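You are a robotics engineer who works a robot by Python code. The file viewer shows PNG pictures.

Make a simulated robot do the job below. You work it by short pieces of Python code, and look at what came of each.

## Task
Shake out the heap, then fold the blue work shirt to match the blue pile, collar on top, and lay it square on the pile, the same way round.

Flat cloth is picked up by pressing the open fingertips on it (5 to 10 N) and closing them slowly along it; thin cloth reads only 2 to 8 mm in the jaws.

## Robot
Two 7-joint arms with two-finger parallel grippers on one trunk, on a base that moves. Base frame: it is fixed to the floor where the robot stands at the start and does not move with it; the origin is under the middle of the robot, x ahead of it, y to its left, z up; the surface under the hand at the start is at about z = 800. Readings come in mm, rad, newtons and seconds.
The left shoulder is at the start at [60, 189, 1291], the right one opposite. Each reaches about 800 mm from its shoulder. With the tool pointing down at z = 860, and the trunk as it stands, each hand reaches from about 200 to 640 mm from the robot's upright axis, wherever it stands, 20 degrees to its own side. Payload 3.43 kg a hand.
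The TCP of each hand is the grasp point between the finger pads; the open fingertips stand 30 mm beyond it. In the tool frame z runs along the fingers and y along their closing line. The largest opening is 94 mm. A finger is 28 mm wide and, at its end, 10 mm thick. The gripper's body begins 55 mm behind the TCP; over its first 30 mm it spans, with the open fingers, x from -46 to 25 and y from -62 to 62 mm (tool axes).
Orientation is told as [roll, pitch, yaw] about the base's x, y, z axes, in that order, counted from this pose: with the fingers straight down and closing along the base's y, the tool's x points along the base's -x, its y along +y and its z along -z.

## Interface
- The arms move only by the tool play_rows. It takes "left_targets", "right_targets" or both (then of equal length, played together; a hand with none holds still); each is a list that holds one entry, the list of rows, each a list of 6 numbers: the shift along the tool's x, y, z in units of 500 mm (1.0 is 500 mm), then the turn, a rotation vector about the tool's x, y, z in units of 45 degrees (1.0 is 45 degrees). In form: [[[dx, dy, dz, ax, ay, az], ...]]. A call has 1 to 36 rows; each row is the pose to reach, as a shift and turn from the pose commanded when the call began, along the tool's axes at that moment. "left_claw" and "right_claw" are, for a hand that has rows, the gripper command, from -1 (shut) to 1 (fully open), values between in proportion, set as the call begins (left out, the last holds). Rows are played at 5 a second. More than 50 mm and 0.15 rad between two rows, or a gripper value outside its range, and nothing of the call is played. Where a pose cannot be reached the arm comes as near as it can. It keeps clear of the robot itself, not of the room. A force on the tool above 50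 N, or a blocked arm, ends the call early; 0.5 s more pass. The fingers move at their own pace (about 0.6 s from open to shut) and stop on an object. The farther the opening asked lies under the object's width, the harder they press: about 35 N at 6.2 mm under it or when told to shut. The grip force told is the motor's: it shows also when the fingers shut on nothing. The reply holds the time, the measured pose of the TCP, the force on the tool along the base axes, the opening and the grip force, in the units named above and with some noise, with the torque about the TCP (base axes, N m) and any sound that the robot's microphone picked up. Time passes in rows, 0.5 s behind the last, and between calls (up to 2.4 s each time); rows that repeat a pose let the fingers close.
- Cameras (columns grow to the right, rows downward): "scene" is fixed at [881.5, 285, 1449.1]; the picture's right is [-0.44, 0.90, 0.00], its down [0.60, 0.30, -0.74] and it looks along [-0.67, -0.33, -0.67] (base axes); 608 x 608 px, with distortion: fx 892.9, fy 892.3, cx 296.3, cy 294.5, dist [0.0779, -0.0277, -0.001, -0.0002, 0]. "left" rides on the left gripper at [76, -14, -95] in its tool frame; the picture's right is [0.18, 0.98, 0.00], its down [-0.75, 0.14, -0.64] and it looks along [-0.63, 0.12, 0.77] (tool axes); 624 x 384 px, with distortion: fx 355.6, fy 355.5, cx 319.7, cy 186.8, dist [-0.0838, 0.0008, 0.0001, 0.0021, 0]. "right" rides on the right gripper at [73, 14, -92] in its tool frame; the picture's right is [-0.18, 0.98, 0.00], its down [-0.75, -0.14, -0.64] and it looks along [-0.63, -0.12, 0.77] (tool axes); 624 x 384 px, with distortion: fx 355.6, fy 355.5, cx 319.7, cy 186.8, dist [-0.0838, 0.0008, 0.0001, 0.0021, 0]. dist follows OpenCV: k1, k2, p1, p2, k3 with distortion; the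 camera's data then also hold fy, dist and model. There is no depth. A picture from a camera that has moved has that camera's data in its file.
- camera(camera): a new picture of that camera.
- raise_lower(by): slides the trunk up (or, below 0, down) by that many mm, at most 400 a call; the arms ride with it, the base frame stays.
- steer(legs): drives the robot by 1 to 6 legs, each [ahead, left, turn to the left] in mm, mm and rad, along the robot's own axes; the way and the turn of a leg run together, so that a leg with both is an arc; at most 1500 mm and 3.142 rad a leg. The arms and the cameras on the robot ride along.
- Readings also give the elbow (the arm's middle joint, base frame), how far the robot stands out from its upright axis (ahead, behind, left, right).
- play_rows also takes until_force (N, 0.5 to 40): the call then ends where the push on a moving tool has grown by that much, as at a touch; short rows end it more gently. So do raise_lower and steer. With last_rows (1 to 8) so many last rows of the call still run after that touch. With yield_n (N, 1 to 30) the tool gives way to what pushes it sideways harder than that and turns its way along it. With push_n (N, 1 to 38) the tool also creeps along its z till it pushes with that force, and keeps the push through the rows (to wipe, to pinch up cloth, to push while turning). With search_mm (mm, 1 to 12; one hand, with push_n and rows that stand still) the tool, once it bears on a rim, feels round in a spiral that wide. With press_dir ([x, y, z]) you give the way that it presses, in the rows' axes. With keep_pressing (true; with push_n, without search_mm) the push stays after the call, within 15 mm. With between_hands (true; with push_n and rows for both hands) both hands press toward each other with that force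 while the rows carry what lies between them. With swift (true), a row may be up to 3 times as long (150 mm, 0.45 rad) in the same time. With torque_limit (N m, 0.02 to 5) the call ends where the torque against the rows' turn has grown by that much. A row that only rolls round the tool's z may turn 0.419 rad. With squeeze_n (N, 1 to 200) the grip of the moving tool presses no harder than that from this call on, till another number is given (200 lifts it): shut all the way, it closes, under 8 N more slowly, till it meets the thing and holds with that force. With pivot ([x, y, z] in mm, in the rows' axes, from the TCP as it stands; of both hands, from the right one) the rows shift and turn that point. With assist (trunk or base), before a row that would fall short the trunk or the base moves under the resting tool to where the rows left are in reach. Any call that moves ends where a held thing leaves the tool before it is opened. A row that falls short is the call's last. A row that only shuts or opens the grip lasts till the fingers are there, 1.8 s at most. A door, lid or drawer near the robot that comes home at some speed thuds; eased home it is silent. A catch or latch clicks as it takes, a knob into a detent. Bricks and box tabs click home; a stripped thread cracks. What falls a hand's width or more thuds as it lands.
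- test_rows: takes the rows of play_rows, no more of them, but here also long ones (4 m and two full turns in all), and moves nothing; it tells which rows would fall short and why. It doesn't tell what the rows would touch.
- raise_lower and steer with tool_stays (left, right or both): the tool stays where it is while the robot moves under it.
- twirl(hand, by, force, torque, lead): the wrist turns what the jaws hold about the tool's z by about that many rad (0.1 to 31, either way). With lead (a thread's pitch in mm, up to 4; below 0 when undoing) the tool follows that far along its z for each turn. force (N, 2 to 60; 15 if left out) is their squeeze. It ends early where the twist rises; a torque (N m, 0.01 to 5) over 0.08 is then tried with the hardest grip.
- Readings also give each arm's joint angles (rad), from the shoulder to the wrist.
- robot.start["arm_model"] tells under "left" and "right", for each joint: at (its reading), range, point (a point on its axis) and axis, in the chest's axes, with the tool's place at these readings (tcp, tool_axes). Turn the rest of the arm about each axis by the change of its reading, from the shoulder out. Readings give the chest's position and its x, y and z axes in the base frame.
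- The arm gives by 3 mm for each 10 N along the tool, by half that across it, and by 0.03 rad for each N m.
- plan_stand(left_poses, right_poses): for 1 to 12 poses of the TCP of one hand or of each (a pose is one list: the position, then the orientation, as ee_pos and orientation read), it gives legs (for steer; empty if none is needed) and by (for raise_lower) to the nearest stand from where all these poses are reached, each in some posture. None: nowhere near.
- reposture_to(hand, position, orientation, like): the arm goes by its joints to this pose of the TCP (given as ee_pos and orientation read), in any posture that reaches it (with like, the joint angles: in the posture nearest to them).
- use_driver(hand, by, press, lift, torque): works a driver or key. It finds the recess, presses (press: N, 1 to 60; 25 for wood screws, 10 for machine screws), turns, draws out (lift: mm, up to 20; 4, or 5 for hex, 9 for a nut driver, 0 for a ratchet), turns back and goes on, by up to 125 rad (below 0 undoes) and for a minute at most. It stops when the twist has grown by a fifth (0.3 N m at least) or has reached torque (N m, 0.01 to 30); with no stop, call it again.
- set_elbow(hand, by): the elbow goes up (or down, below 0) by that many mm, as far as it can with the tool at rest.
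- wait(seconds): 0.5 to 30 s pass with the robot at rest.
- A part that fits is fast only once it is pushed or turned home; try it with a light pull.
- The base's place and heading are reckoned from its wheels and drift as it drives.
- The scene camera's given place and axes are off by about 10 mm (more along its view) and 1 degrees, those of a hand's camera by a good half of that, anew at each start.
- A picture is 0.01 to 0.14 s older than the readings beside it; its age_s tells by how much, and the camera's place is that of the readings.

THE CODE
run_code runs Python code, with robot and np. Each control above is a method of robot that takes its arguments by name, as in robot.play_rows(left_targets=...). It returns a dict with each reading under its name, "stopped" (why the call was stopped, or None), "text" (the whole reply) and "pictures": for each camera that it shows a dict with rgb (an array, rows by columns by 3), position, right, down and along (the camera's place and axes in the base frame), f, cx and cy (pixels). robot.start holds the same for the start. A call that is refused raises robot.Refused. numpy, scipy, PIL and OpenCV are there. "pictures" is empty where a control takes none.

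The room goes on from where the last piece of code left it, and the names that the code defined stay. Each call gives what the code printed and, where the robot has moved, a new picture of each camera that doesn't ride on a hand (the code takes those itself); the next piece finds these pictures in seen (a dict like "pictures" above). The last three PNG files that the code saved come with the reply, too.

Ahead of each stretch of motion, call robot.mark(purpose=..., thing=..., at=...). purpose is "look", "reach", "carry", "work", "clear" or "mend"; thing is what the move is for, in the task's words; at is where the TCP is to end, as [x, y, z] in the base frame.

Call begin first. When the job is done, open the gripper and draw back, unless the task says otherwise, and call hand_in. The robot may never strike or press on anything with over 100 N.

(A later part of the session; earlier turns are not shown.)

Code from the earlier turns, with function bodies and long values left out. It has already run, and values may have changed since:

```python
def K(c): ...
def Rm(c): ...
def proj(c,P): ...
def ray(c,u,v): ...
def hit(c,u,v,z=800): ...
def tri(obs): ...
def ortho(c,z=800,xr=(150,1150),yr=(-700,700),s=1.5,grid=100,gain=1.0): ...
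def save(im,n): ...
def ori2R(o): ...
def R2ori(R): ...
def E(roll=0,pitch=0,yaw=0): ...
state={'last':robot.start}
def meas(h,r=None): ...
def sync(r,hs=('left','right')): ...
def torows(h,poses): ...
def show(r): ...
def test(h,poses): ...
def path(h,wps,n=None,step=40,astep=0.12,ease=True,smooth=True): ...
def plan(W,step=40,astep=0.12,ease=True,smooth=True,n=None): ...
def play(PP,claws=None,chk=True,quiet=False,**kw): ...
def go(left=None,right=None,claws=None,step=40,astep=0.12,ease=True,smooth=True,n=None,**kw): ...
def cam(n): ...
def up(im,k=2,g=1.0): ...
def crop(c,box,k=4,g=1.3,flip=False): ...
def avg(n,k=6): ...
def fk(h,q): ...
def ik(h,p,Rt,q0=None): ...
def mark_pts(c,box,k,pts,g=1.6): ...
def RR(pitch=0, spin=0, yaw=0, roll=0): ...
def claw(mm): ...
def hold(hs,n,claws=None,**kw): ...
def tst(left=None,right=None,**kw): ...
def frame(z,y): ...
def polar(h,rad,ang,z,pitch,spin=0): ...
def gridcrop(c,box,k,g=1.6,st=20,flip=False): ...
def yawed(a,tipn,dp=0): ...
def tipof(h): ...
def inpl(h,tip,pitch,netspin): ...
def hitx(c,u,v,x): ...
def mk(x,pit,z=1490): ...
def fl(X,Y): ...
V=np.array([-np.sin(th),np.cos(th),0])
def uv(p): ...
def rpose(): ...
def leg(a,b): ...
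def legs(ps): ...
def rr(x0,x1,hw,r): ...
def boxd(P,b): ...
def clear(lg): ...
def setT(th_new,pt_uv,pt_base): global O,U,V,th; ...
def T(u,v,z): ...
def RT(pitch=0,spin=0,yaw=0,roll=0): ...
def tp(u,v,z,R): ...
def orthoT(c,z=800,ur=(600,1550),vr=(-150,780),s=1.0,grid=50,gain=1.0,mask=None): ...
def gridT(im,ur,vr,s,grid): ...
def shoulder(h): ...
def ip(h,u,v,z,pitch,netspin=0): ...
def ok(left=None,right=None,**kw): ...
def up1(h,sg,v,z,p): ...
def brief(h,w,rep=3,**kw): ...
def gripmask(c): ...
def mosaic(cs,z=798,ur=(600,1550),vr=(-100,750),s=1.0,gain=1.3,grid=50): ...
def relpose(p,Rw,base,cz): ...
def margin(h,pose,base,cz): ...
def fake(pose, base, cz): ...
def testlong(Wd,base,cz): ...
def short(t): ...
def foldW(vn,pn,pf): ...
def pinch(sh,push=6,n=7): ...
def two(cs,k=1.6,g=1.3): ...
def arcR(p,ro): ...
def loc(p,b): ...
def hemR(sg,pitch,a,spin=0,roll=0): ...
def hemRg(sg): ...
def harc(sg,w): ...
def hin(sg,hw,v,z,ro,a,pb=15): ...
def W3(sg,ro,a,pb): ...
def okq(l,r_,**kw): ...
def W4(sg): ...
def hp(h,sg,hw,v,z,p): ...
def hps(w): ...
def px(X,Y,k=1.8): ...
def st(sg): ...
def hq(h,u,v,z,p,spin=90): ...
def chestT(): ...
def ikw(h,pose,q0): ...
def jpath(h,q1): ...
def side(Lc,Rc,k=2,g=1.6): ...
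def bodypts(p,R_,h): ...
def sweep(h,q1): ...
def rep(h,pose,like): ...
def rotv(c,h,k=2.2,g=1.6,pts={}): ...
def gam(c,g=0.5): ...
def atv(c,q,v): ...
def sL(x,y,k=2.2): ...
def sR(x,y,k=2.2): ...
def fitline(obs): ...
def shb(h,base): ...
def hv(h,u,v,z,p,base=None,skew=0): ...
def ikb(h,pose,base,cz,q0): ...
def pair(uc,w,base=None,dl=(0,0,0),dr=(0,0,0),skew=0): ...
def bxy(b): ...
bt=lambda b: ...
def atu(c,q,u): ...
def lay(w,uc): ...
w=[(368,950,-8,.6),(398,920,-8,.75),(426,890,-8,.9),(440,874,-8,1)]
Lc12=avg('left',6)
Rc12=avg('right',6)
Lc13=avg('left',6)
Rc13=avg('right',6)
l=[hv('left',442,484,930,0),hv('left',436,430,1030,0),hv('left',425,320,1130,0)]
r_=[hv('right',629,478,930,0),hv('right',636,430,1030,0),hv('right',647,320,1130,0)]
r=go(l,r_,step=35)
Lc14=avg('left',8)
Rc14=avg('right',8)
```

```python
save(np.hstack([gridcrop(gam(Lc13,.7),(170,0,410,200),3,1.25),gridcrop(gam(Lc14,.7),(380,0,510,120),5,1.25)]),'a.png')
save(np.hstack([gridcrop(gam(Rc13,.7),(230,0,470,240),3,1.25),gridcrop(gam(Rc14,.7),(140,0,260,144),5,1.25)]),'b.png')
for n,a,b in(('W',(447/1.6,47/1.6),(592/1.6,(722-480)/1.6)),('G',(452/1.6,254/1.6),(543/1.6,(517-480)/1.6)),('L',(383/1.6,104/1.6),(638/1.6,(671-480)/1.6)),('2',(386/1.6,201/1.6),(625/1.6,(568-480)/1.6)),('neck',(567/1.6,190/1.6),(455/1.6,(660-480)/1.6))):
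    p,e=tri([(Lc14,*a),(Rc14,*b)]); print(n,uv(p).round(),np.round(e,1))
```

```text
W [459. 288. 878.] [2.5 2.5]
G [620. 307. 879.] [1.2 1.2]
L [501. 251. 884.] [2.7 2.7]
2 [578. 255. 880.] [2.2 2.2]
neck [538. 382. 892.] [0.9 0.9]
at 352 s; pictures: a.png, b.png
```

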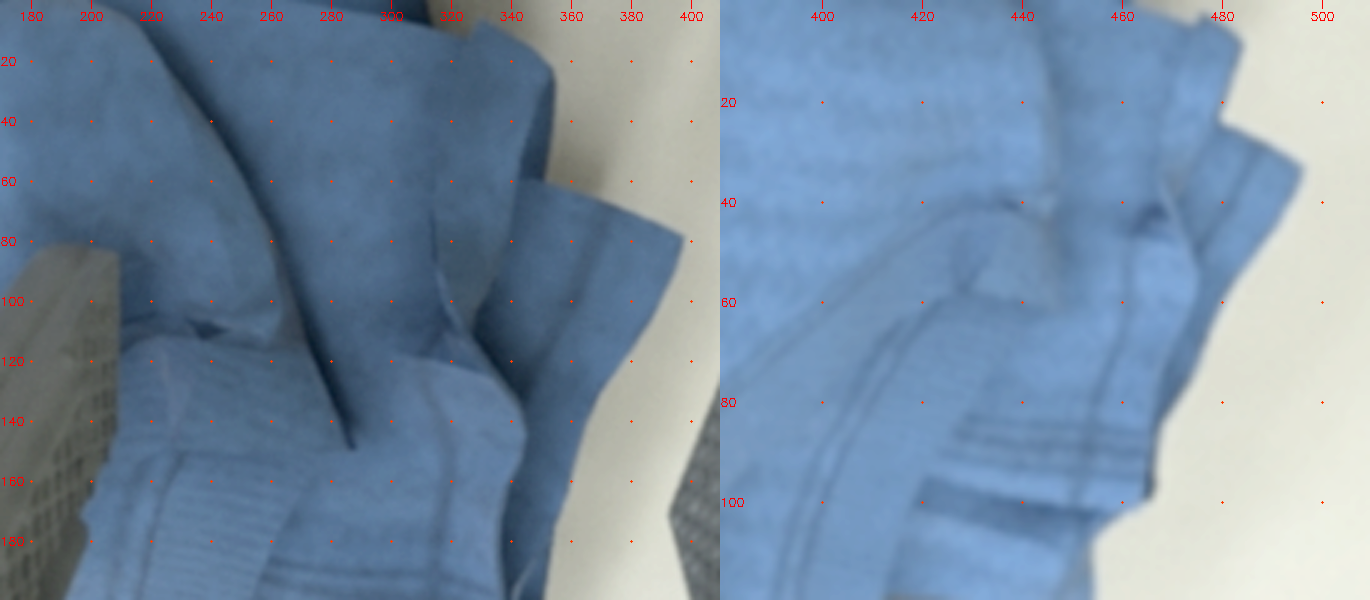

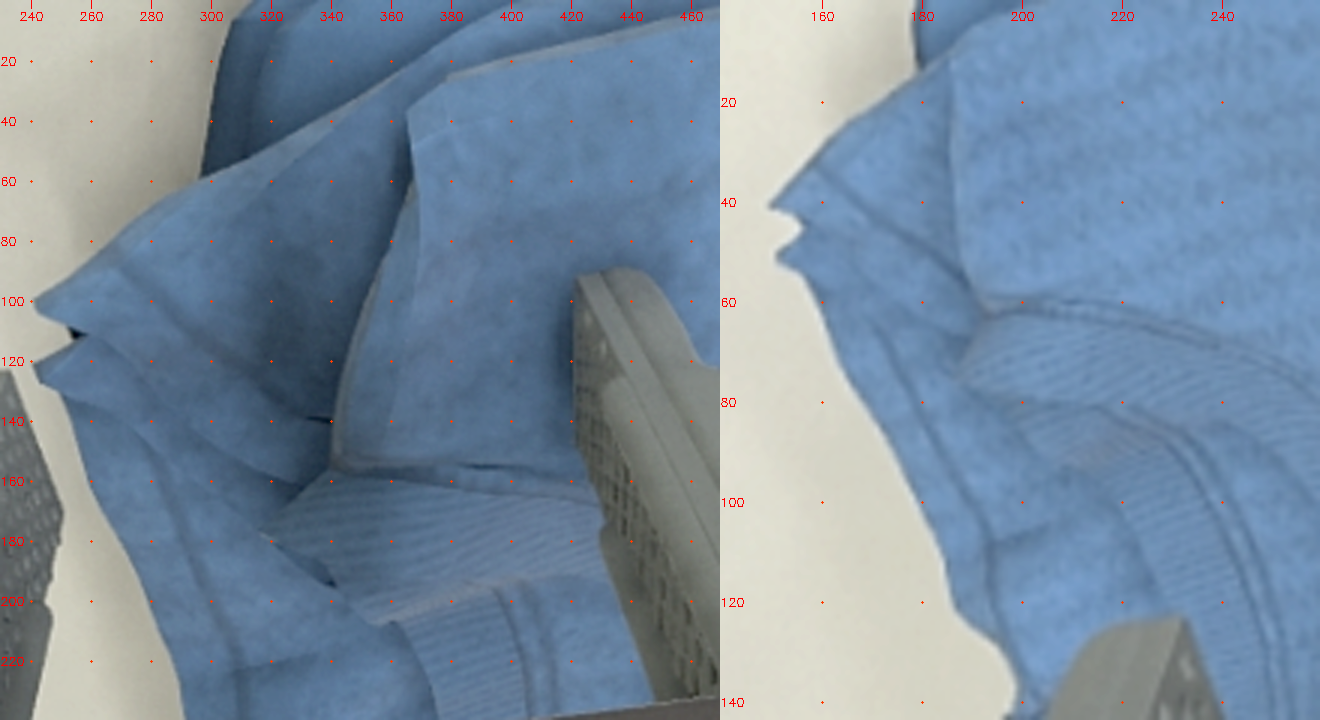

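```python
for n,a,b in(('Ltip',(Lc13,288,149),(Lc14,448,61)),('Lflap',(Lc13,397,78),(Lc14,496,33)),('Lout',(Lc13,354,22),(Lc14,484,9)),('Lneck',(Lc13,270,108),(Lc14,446,41)),('Lnotch',(Lc13,238,108),(Lc14,437,40)),('Lband',(Lc13,229,151),(Lc14,423,60)),
             ('Rhem',(Rc13,241,101),(Rc14,149,41)),('Rneck',(Rc13,342,156),(Rc14,192,61)),('Rtip',(Rc13,317,177),(Rc14,187,75)),('Rcorner',(Rc13,366,36),(Rc14,186,11)),('Rband',(Rc13,396,196),(Rc14,217,81)),('Rpile',(Rc13,296,59),(Rc14,179,14))):
    p,e=tri([a,b]); print(n,uv(p).round(),np.round(e,1))
for q in((218,8),(240,42),(258,75),(270,108)): print('Ledge',uv(hit(Lc13,*q,866)).round())
for q in((366,36),(364,70),(352,100),(342,156)): print('Redge',uv(hit(Rc13,*q,866)).round())
w=[(400,1000,0,1),(440,900,0,1),(440,860,0,1),(470,900,4,1),(512,885,10,1),(545,885,16,1)]
l,r_=lay(w,536); print(okq(l,r_))
```

```text
Ltip [462. 475. 865.] [1.1 1.1]
Lflap [424. 522. 851.] [0.5 0.5]
Lout [402. 496. 854.] [0. 0.]
Lneck [442. 465. 864.] [1. 1.]
Lnotch [441. 452. 871.] [0.5 0.5]
Lband [467. 447. 866.] [1.4 1.4]
Rhem [637. 515. 860.] [0.2 0.2]
Rneck [608. 472. 871.] [1.3 1.3]
Rtip [592. 487. 864.] [1.2 1.2]
Rcorner [660. 457. 872.] [0. 0.]
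Rband [583. 450. 876.] [0.2 0.2]
Rpile [647. 487. 830.] [6.5 6.5]
Ledge [403. 442. 866.]
Ledge [414. 451. 866.]
Ledge [427. 459. 866.]
Ledge [442. 465. 866.]
Redge [658. 456. 866.]
Redge [645. 459. 866.]
Redge [632. 465. 866.]
Redge [603. 474. 866.]
every row is in reach
at 352 s; pictures: scene
```

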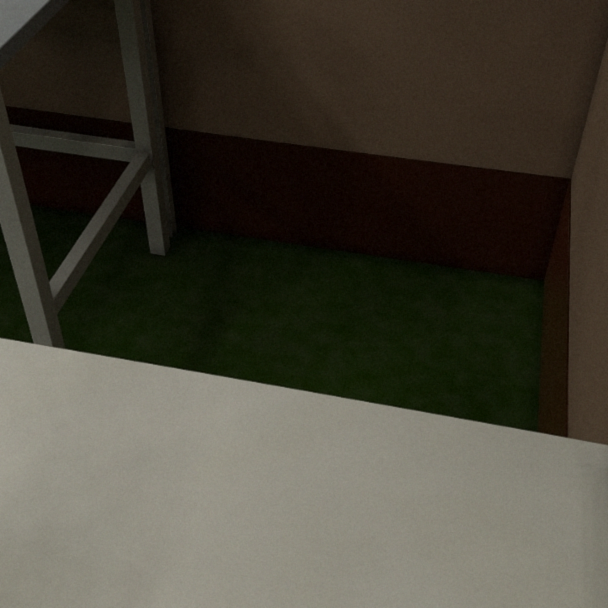

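```python
robot.mark(purpose='mend',thing='shoulders of the blue work shirt, to draw the collar half over the hem',at=[float(x) for x in T(534,436,895)])
l=[hv('left',436,400,1010,0),hv('left',439,434,910,0),hv('left',439,435,872,0)]
r_=[hv('right',634,400,1010,0),hv('right',629,435,915,0),hv('right',629,436,878,0)]
r=go(l,r_,claws={'left':claw(36),'right':claw(36)},step=32)
r=hold(('left','right'),7,push_n=4)
print(uv(tipof('left')),uv(tipof('right')))
Lc15=avg('left',6);Rc15=avg('right',6)
save(np.vstack([up(Lc15['rgb'][:260],1.6,1.5),up(Rc15['rgb'][:260],1.6,1.5)]),'a.png')
```

```text
t 355.0 stopped None
  left [768.1, 114.4, 902.0] [-0.3  0.1 12.3] F [-0.2, -0.3, -0.3] gap 35.7 grip 0.2 elb [772.0, -61.0, 1319.1]
  right [953.8, 156.8, 908.0] [   0.1    0.1 -167.4] F [0.2, -0.4, 0.3] gap 36.4 grip 0.0 elb [1023.9, -6.9, 1323.0]
t 356.7 stopped None
  left [768.4, 114.5, 896.3] [-0.3  0.1 12.3] F [-0.1, -0.8, 1.8] gap 35.7 grip 0.1 elb [771.8, -61.0, 1312.0]
  right [954.4, 157.1, 900.1] [   0.1    0.1 -167.4] F [0.2, -0.2, 1.5] gap 36.4 grip 0.0 elb [1025.2, -6.9, 1314.2]
[438. 435. 866.] [629. 437. 870.]
at 357 s; pictures: scene, a.png
```

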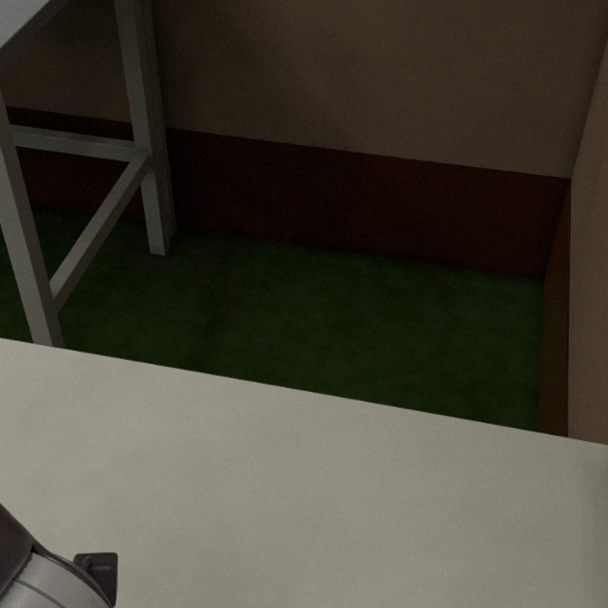

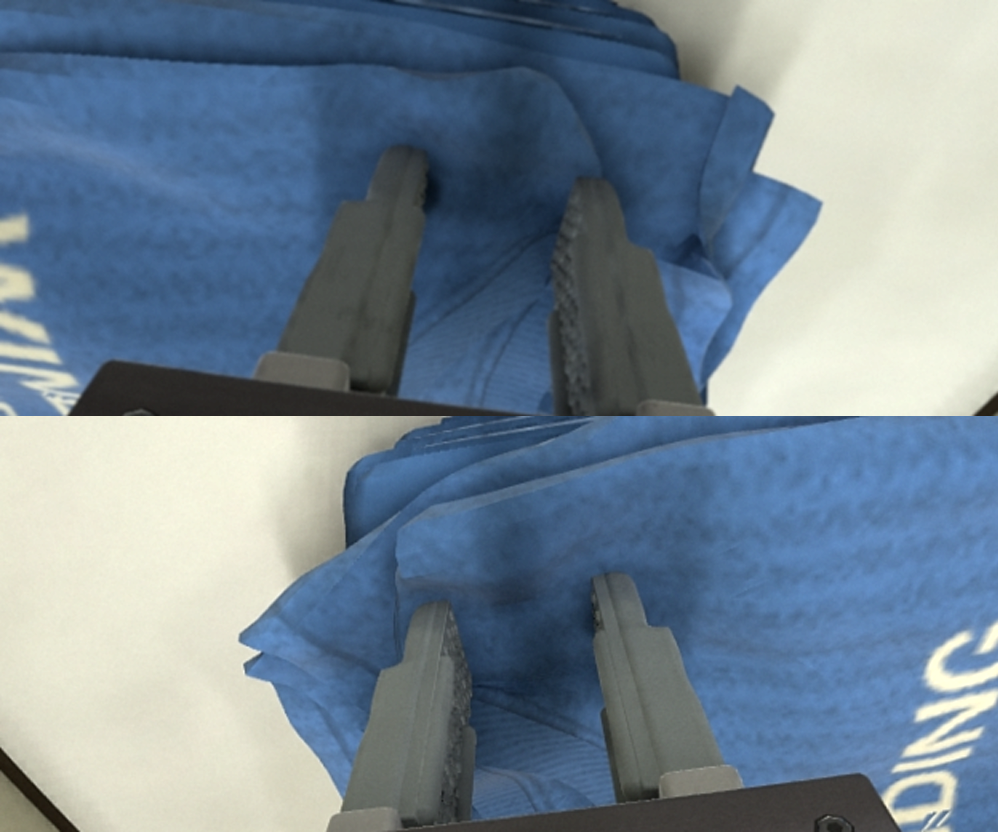

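```python
a=uv(tipof('left'));b=uv(tipof('right'))
PP={'left':[hv('left',*a,-2.5)]+[hv('left',*a,-5)]*5,'right':[hv('right',*b,-2.5)]+[hv('right',*b,-5)]*5}
r=play(PP,chk=False,push_n=5)
print(uv(tipof('left')),uv(tipof('right')))
r=pinch({'left':-3*V,'right':-3*V},push=5,n=7)
a=uv(tipof('left'));b=uv(tipof('right')); print(a,b)
r=go([hv('left',a[0],a[1]+6,898,-2)],[hv('right',b[0],b[1]+6,900,-2)],step=12)
Lc16=avg('left',6);Rc16=avg('right',6)
save(np.vstack([up(Lc16['rgb'][:260],1.6,1.5),up(Rc16['rgb'][:260],1.6,1.5)]),'a.png')
```

```text
t 358.1 stopped None
  left [767.9, 116.7, 894.3] [-4.7  0.5 12.6] F [0.2, -0.8, 4.7] gap 35.7 grip 0.1 elb [771.0, -62.0, 1293.0]
  right [952.7, 160.5, 896.6] [   4.9    0.9 -167.3] F [0.0, 0.2, 3.6] gap 35.4 grip 0.0 elb [1025.0, -5.9, 1289.9]
[438. 435. 864.] [629. 438. 867.]
t 364.9 stopped None
  left [769.3, 115.4, 894.1] [-4.6  0.8 12.7] F [-0.1, 1.0, 4.5] gap 3.1 grip 7.5 elb [771.9, -62.1, 1295.0]
  right [953.5, 158.2, 895.8] [   4.7    0.9 -167.3] F [1.1, 1.5, 4.8] gap 6.5 grip 4.8 elb [1025.0, -7.1, 1293.0]
[439. 434. 864.] [629. 435. 866.]
t 366.3 stopped None
  left [767.6, 118.9, 925.5] [-2.3  0.6 12.2] F [-0.1, -0.2, -0.6] gap 3.1 grip 6.0 elb [771.8, -59.1, 1335.0]
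  right [953.6, 161.0, 928.8] [   2.     0.1 -167.8] F [0.1, -0.3, 0.0] gap 2.4 grip 34.2 elb [1025.0, -3.9, 1335.9]
at 366 s; pictures: scene, a.png
```

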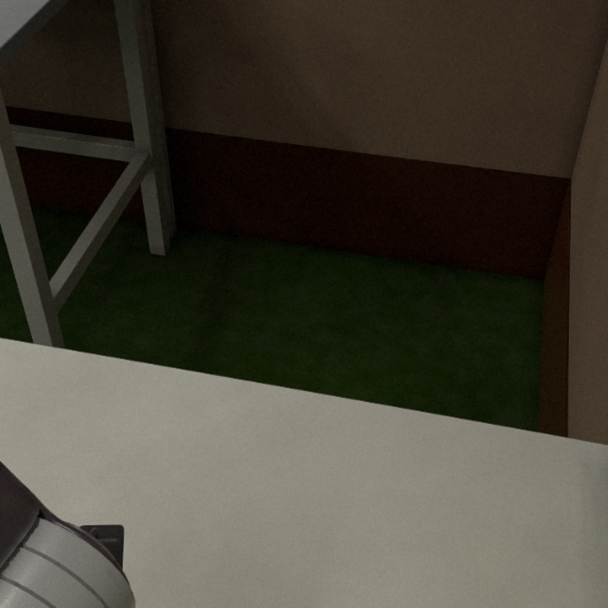

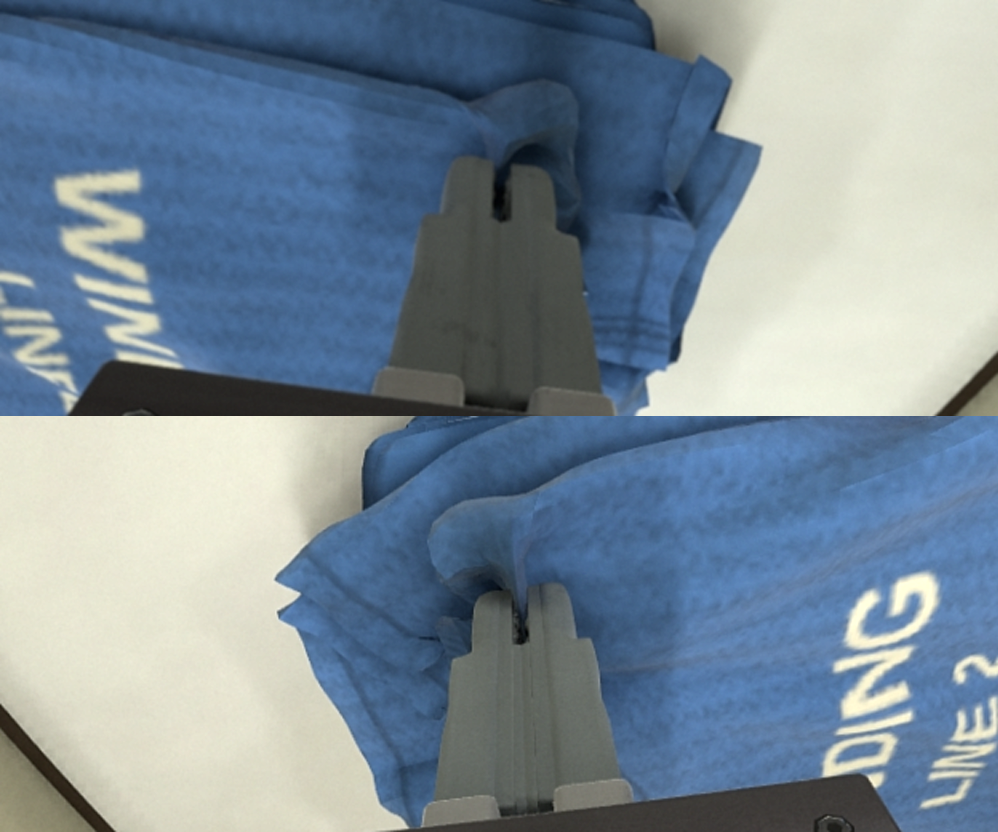

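```python
robot.mark(purpose='mend',thing='collar half of the blue work shirt, drawn over the hem',at=[float(x) for x in T(534,498,925)])
r=go([hv('left',438,444,899,-1),hv('left',437,470,902,3),hv('left',437,497,896,7)],[hv('right',629,445,901,-1),hv('right',630,470,903,3),hv('right',631,494,897,7)],claws={'left':-1,'right':-1},step=8,squeeze_n=34)
Lc17=avg('left',6);Rc17=avg('right',6)
save(np.vstack([up(Lc17['rgb'][:280],1.6,1.5),up(Rc17['rgb'][:280],1.6,1.5)]),'a.png')
save(np.vstack([np.hstack([orthoT(c,z=868,ur=(350,720),vr=(220,560),s=0.7,gain=1.4) for c in cs]) for cs in((Lc16,Rc16),(Lc17,Rc17))]),'b.png')
```

```text
t 368.6 stopped None
  left [753.6, 169.2, 922.9] [ 6.7 -1.2 12.2] F [0.3, -0.6, -0.2] gap 3.1 grip 6.3 elb [763.9, -59.1, 1312.0]
  right [945.5, 209.1, 924.4] [  -6.7   -1.2 -167.6] F [0.2, -0.6, 0.2] gap 2.4 grip 34.7 elb [1031.1, -2.1, 1314.9]
at 369 s; pictures: scene, a.png, b.png
```

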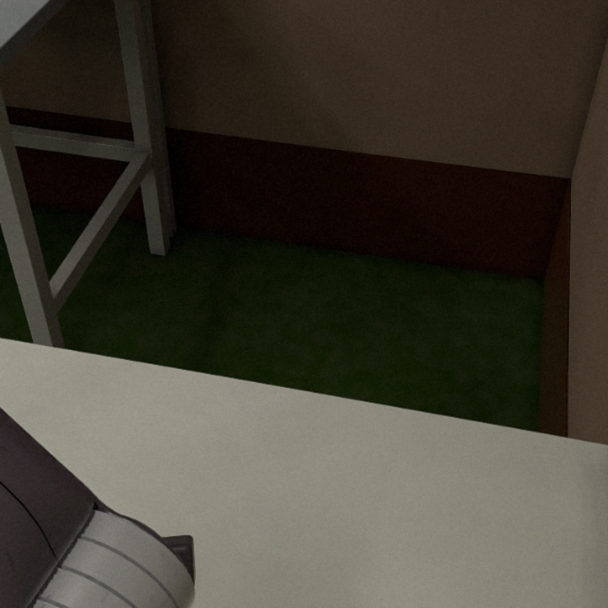

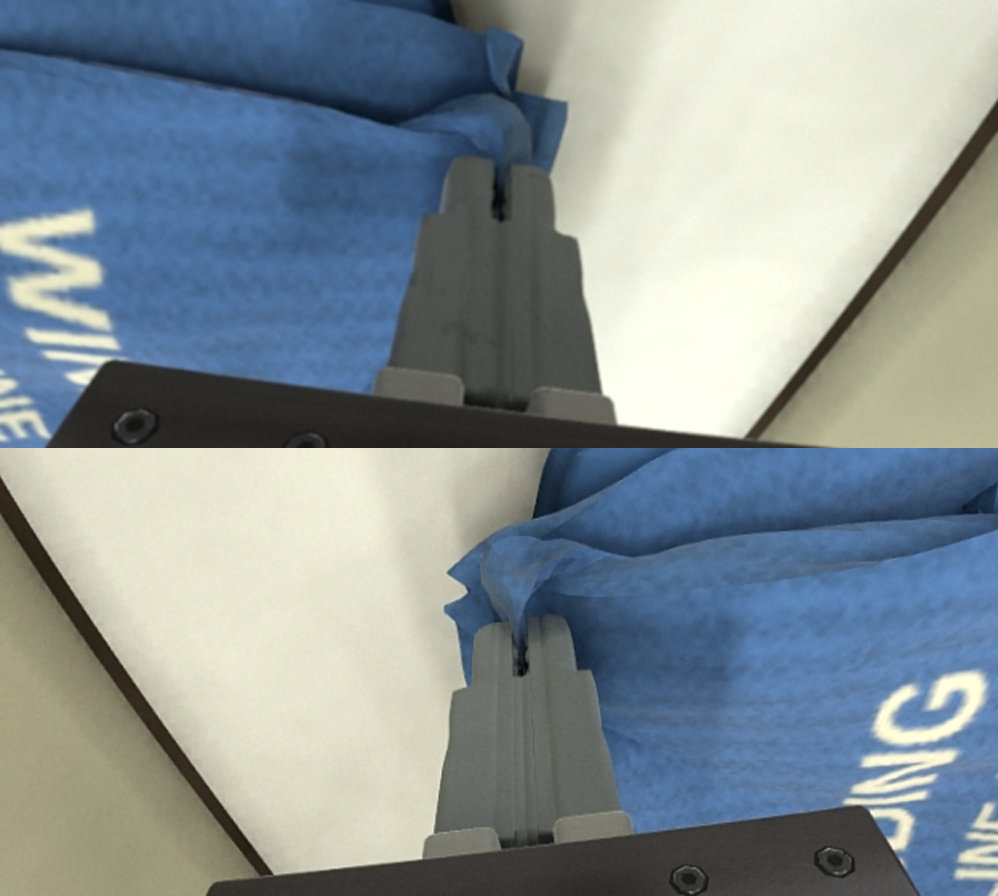

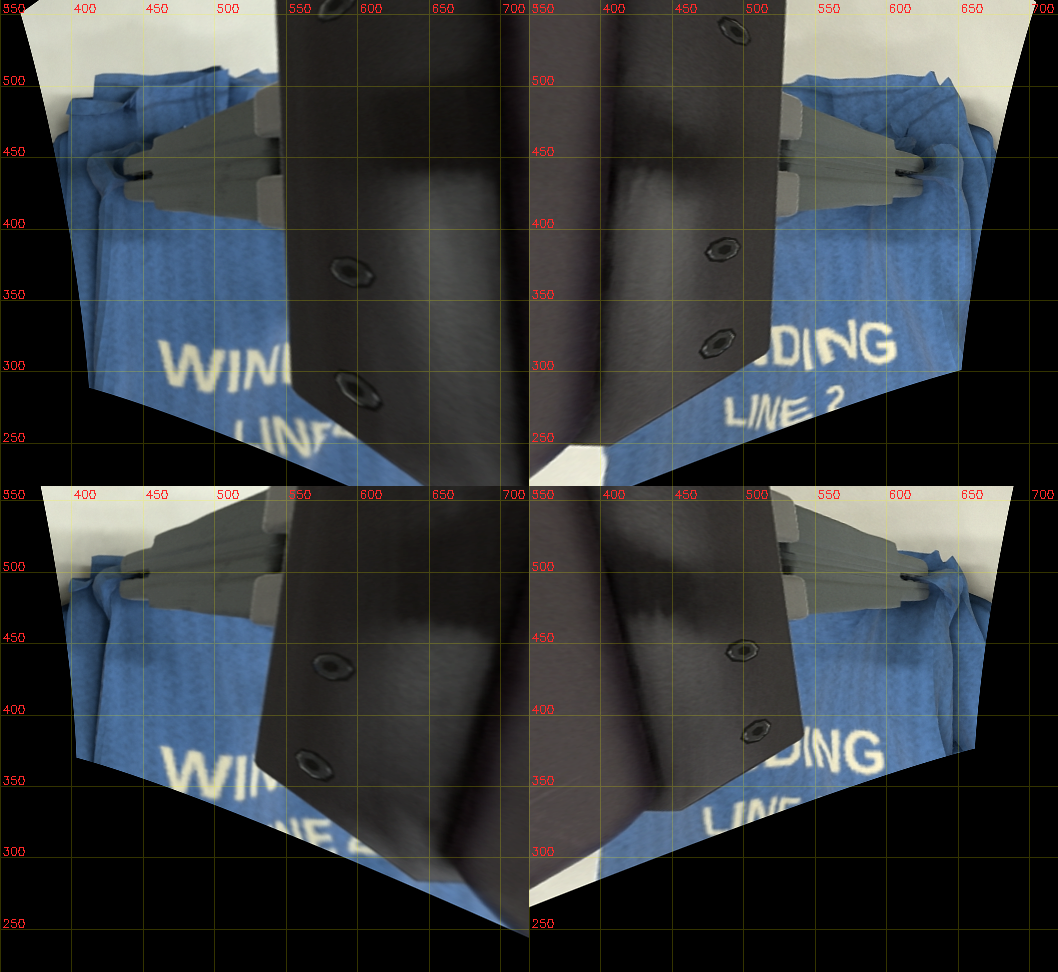

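```python
r=go([hv('left',435,505,876,8)],[hv('right',633,497,877,8)],step=10)
robot.mark(purpose='clear',thing='shoulders of the blue work shirt',at=[float(x) for x in T(534,540,910)])
r=go([hv('left',435,522,877,11),hv('left',435,541,880,14)],[hv('right',633,515,878,11),hv('right',633,536,880,14)],claws={'left':claw(40),'right':claw(40)},n=4,ease=False)
Lc18=avg('left',6);Rc18=avg('right',6)
save(np.vstack([up(Lc18['rgb'][:280],1.6,1.5),up(Rc18['rgb'][:280],1.6,1.5)]),'a.png')
```

```text
t 370.2 stopped None
  left [749.9, 176.2, 902.7] [ 7.6 -1.4 12.2] F [0.6, -0.4, 0.6] gap 3.1 grip 6.3 elb [762.1, -63.1, 1283.0]
  right [946.8, 212.0, 905.5] [  -7.7   -1.6 -167.6] F [-0.4, -1.2, 2.2] gap 2.4 grip 35.3 elb [1032.8, -2.9, 1294.0]
t 371.6 stopped None
  left [741.8, 208.8, 905.8] [13.7 -2.3 12. ] F [-0.5, -0.4, 0.0] gap 39.8 grip 0.5 elb [759.0, -67.1, 1262.0]
  right [939.3, 247.3, 906.9] [ -13.4   -2.1 -167.4] F [0.2, -1.0, 0.7] gap 40.5 grip 0.5 elb [1036.0, -3.9, 1271.9]
at 372 s; pictures: scene, a.png
```

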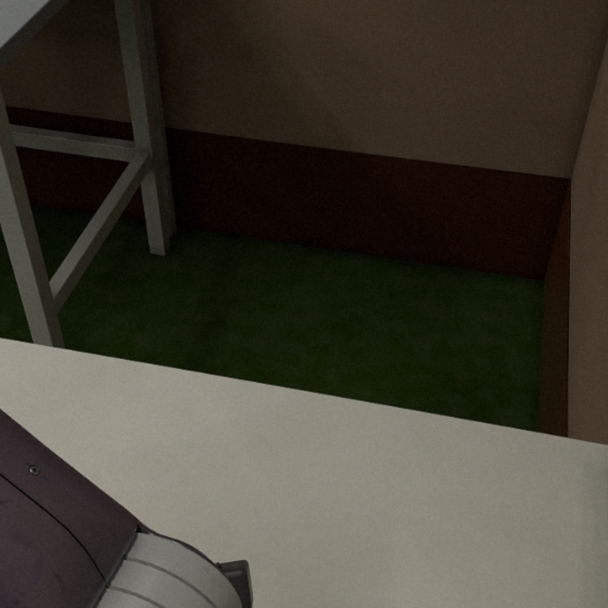

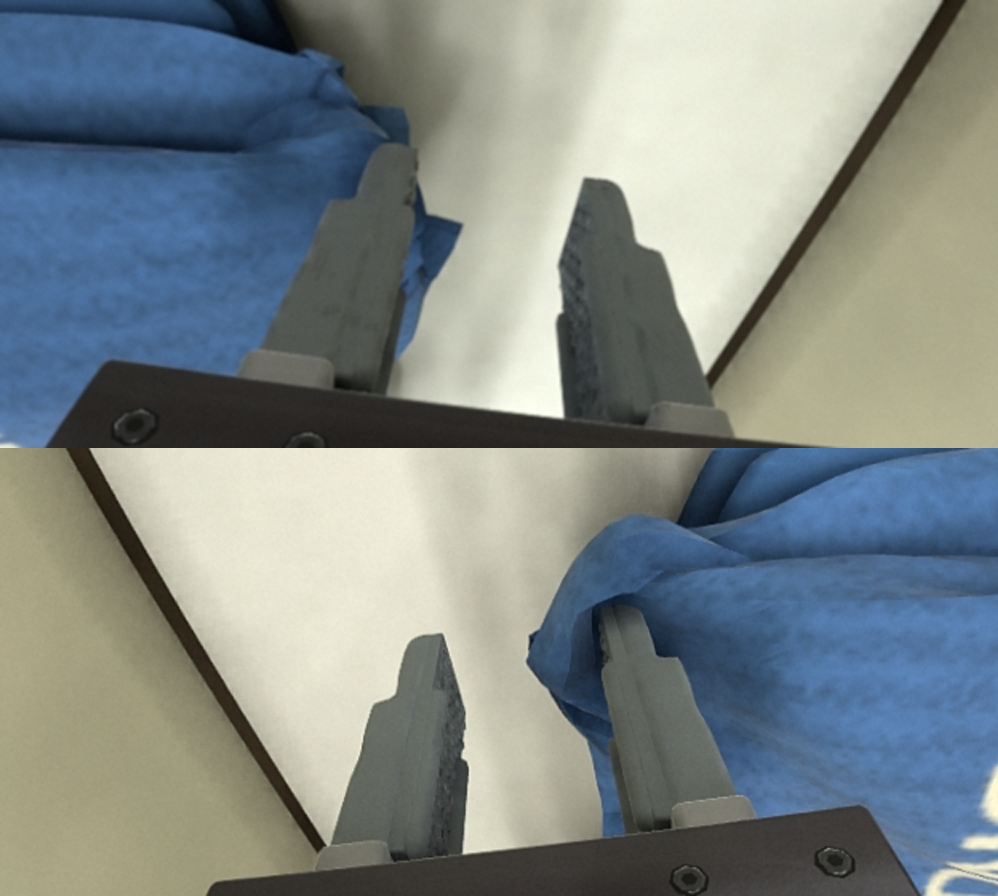

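```python
l=[hv('left',435,542,925,12),hv('left',430,480,1020,6),hv('left',425,370,1110,0)]
r_=[hv('right',633,538,925,12),hv('right',640,480,1020,6),hv('right',647,370,1110,0)]
r=go(l,r_,step=35,claws={'left':claw(60),'right':claw(60)})
Lc19=avg('left',8);Rc19=avg('right',8)
save(np.vstack([up(Lc19['rgb'][:260],1.6,1.3),up(Rc19['rgb'][:260],1.6,1.3)]),'a.png')
save(np.hstack([orthoT(c,z=865,ur=(330,750),vr=(80,620),s=0.65,gain=1.3) for c in(Lc19,Rc19)]),'b.png')
```

```text
t 374.3 stopped None
  left [768.4, 47.6, 1138.1] [-0.2  0.  12.5] F [-0.1, 0.0, -0.7] gap 59.8 grip 0.1 elb [772.8, -133.9, 1549.2]
  right [986.5, 94.8, 1138.1] [   0.2   -0.1 -167.8] F [0.3, -0.2, 0.0] gap 60.5 grip 0.1 elb [1058.0, -75.0, 1547.1]
at 374 s; pictures: scene, a.png, b.png
```

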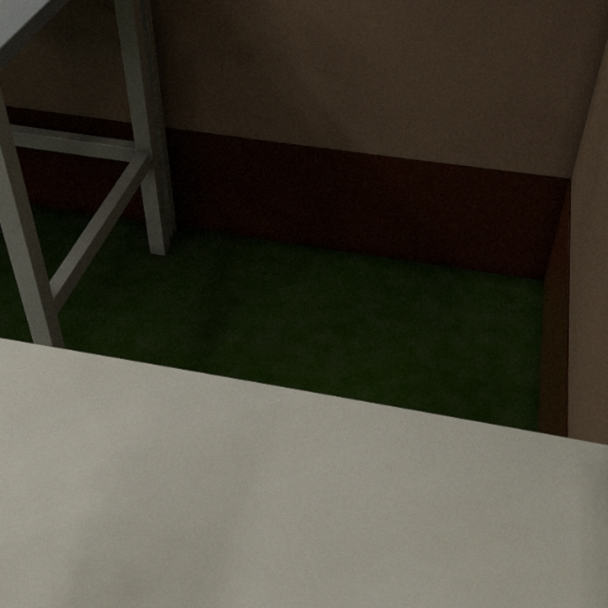

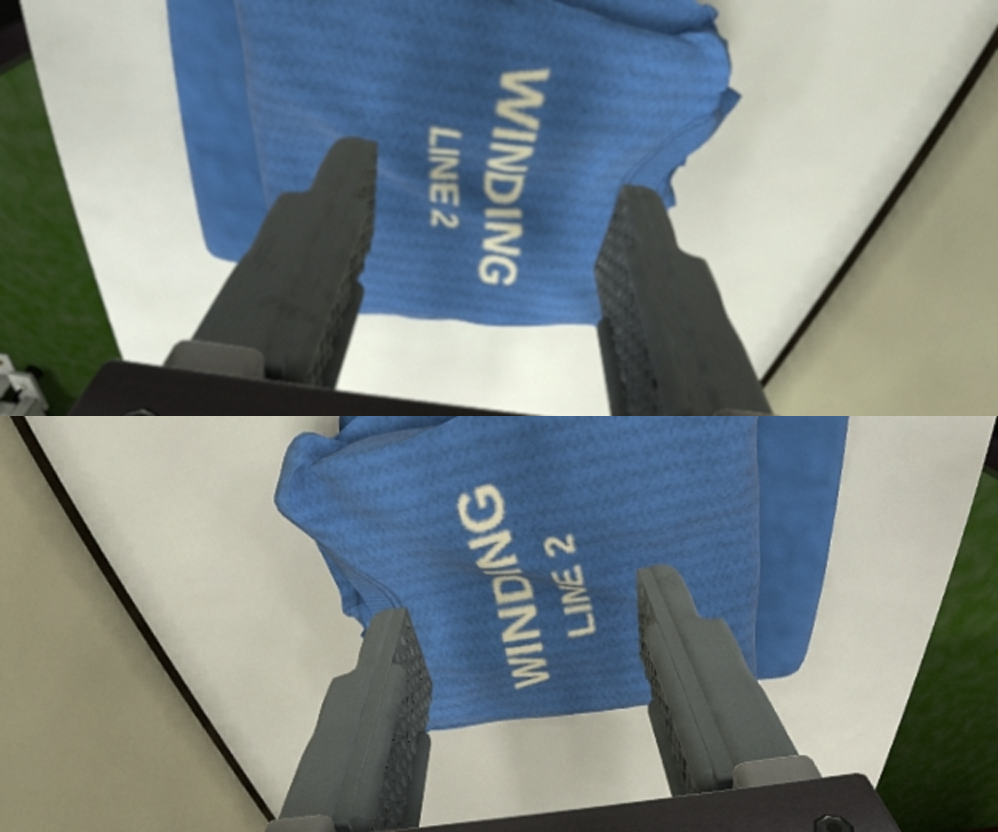

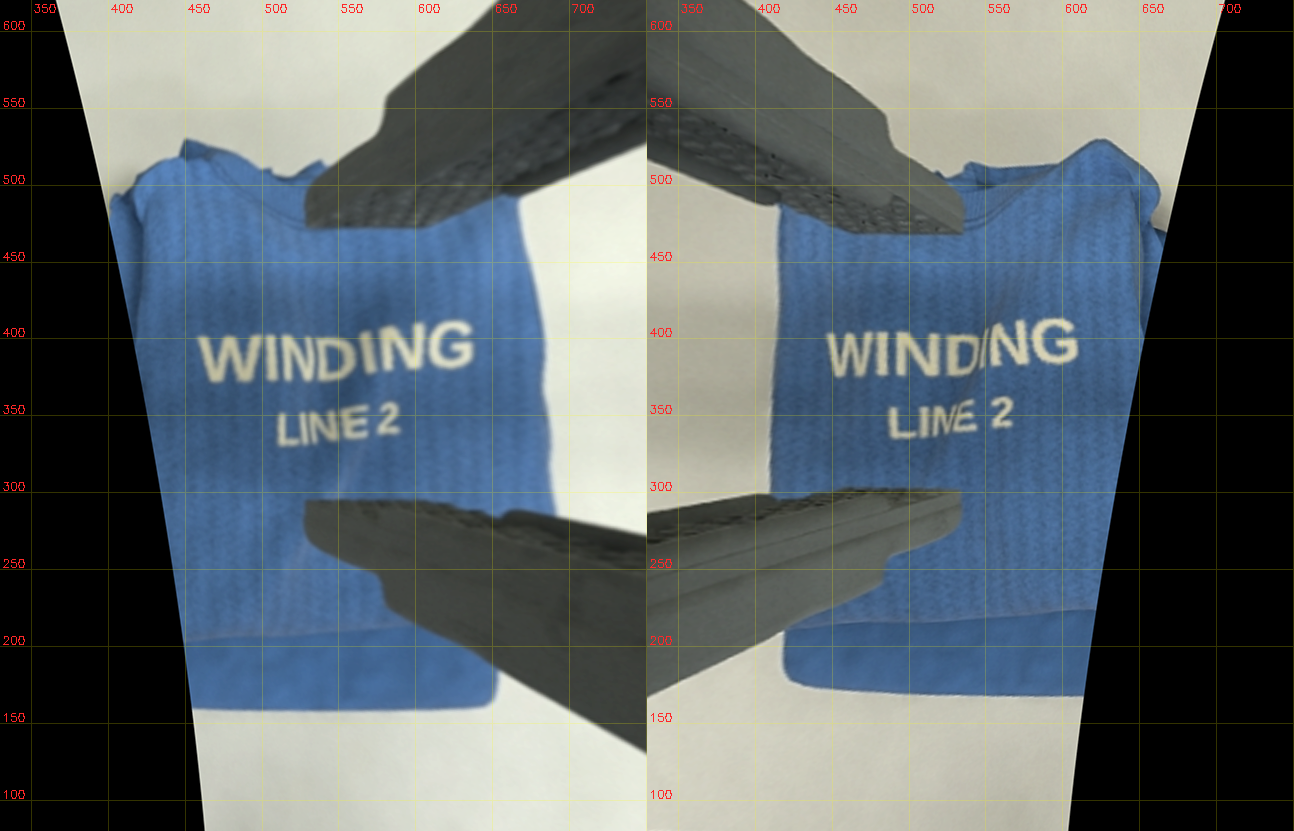

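```python
rp=rpose(); base=(rp[0],-300,90)
W_=[(150,1050,12),(150,960,38),(165,885,60),(175,876,66),(225,872,66),(150,875,66)]
print(testlong({'left':[hv('left',450,*x,base) for x in W_],'right':[hv('right',622,*x,base) for x in W_]},bt(base),1356))
robot.mark(purpose='mend',thing='fold of the blue work shirt, to draw it flush with the pile',at=[float(x) for x in T(536,195,884)])
r=robot.steer(legs=[[float(x) for x in l] for l in legs([base])]); sync(r); print(rpose()[:2],np.degrees(rpose()[2]),uv(tipof('left')),uv(tipof('right')))
Lc20=avg('left',6);Rc20=avg('right',6)
W_=[(160,1050,12),(155,960,38),(160,900,58),(165,885,66)]
r=go([hv('left',u,*x) for u,x in zip((432,443,450,450),W_)],[hv('right',u,*x) for u,x in zip((640,629,622,622),W_)],claws={'left':claw(46),'right':claw(46)},step=30,astep=0.09)
print([x for x in r['text'].split('\n') if 'lean' in x],r['left_joint angles'],r['right_joint angles'])
Lc21=avg('left',8);Rc21=avg('right',8)
save(side(gam(Lc21,0.7),gam(Rc21,0.7),2.2,1.15),'a.png')
save(np.hstack([orthoT(c,z=845,ur=(330,750),vr=(50,500),s=0.65,gain=1.3) for c in(Lc20,Rc20)]),'b.png')
```

```text
every row is in reach
[ 534.62 -295.21] 90.00214954890427 [ 426.  171. 1109.] [ 649.  170. 1109.]
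t 379.7 stopped None
  left [836.9, -173.1, 896.8] [65.8 -5.6  0.3] F [-0.5, -0.5, 0.1] gap 45.9 grip 0.0 elb [831.9, -321.1, 1251.1]
  right [1018.0, -132.5, 897.1] [ -65.8   -5.5 -155.5] F [0.2, -0.3, 0.7] gap 46.2 grip 0.0 elb [1091.0, -273.9, 1253.2]
[] [-0.265, 1.361, 1.021, 1.037, 0.005, -1.428, -1.463] [-0.232, 1.312, 1.148, 0.916, -0.016, -1.388, -1.471]
at 380 s; pictures: scene, a.png, b.png
```

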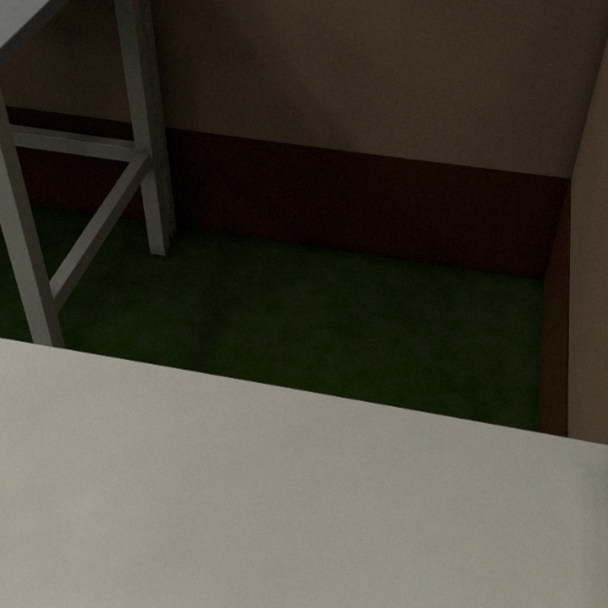

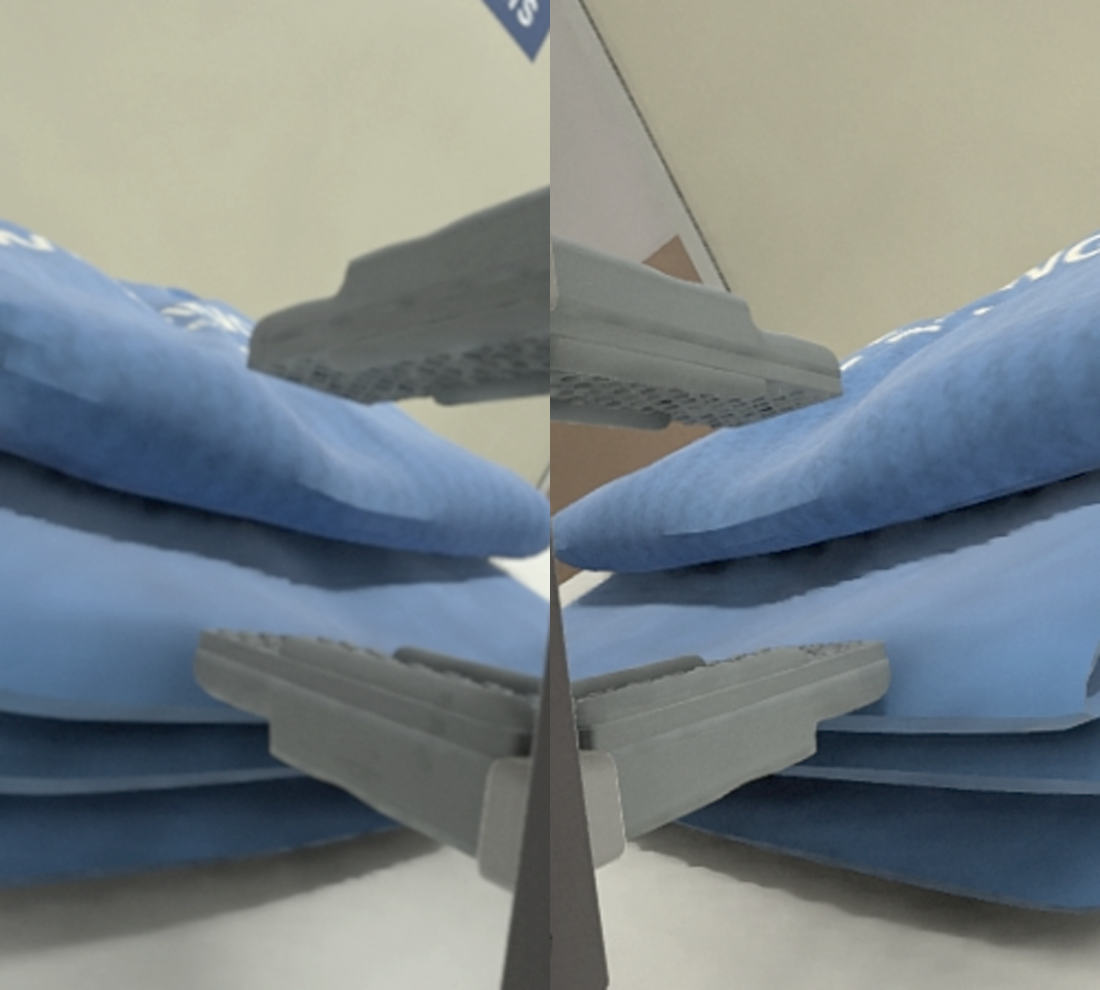

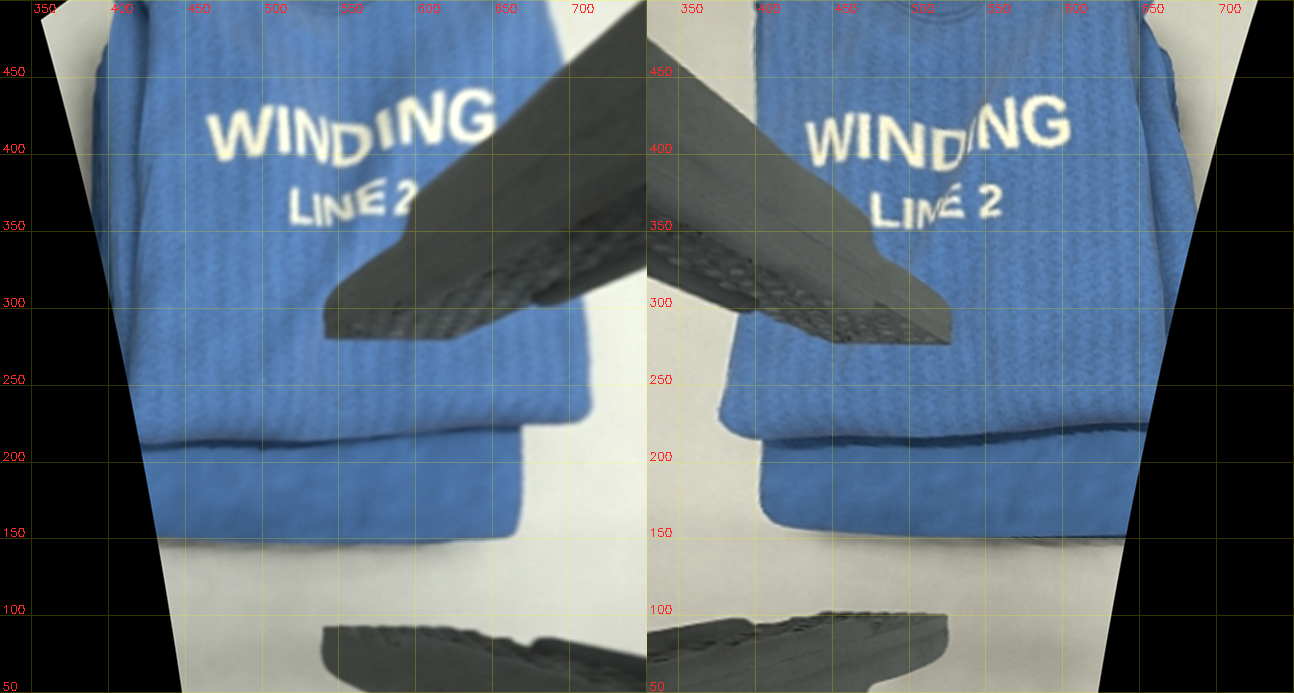

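```python
print('L pile edge',[atv(Lc21,sL(*q),150) for q in((20,692),(200,708))])
print('L loop extreme',[atv(Lc21,sL(*q),211) for q in((20,370),(100,405),(200,448),(300,480))])
print('L loop under',[atv(Lc21,sL(*q),219) for q in((20,455),(100,478),(200,505),(300,528))])
print('L loop top',[atv(Lc21,sL(*q),240) for q in((20,290),(100,320),(200,365))])
print('R pile edge',[atv(Rc21,sR(*q),152) for q in((1050,715),(900,717))])
print('R loop extreme',[atv(Rc21,sR(*q),221) for q in((1080,415),(1000,440),(900,470))])
print('R loop under',[atv(Rc21,sR(*q),229) for q in((1080,474),(1000,494),(900,520))])
print('R loop top',[atv(Rc21,sR(*q),250) for q in((1080,305),(1000,345),(900,385))])
for h,c,q,f in(('left',Lc21,((203,632),(250,368)),sL),('right',Rc21,((880,642),(842,396)),sR)):
    p,R_=meas(h,state['last'])
    for sy in(-1,1):
        P=p+R_@np.array([14,sy*23,30.]); print(h,uv(P).round(),proj(c,P)[0])
    print([f(*x) for x in q])
```

```text
L pile edge [array([401., 150., 853.]), array([434., 150., 849.])]
L loop extreme [array([413., 211., 880.]), array([432., 211., 878.]), array([459., 211., 875.]), array([494., 211., 874.])]
L loop under [array([424., 219., 861.]), array([444., 219., 860.]), array([473., 219., 858.]), array([511., 219., 857.])]
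L loop top [array([420., 240., 890.]), array([440., 240., 890.]), array([470., 240., 888.])]
R pile edge [array([662., 152., 851.]), array([635., 152., 850.])]
R loop extreme [array([650., 221., 873.]), array([631., 221., 872.]), array([603., 221., 872.])]
R loop under [array([641., 229., 858.]), array([620., 229., 857.]), array([589., 229., 856.])]
R loop top [array([646., 250., 890.]), array([624., 250., 888.]), array([593., 250., 887.])]
left [436. 159. 862.] [262.63  96.09]
left [436. 179. 904.] [379.65 115.69]
[(252.22727272727275, 91.77272727272727), (372.22727272727275, 113.13636363636363)]
right [635. 179. 904.] [255.11 113.45]
right [635. 160. 863.] [374.61  93.1 ]
[(381.3181818181818, 99.5), (269.5, 116.77272727272728)]
at 380 s; pictures: none, as the robot has not moved
```

```python
r=go([hv('left',450,241,886,66)],[hv('right',622,251,886,66)],step=10,until_force=2.5)
print(uv(tipof('left')),uv(tipof('right')))
Lc22=avg('left',6);Rc22=avg('right',6)
save(side(gam(Lc22,0.7),gam(Rc22,0.7),2.2,1.15),'a.png')
```

```text
t 380.6 stopped stopped in row 2 (right hand): the force on the tool changed by as much as was asked; the commanded pose now lies on the row's line, as far along as the tool got
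  left [837.2, -172.7, 896.5] [65.7 -5.6  0.3] F [-0.4, -0.4, 0.0] gap 45.9 grip 0.1 elb [831.9, -321.1, 1251.1]
  right [1018.4, -132.3, 896.7] [ -65.7   -5.5 -155.5] F [0.2, -0.4, 0.8] gap 46.2 grip 0.1 elb [1091.0, -273.9, 1253.2]
[450. 166. 884.] [622. 167. 884.]
at 381 s; pictures: scene, a.png
```

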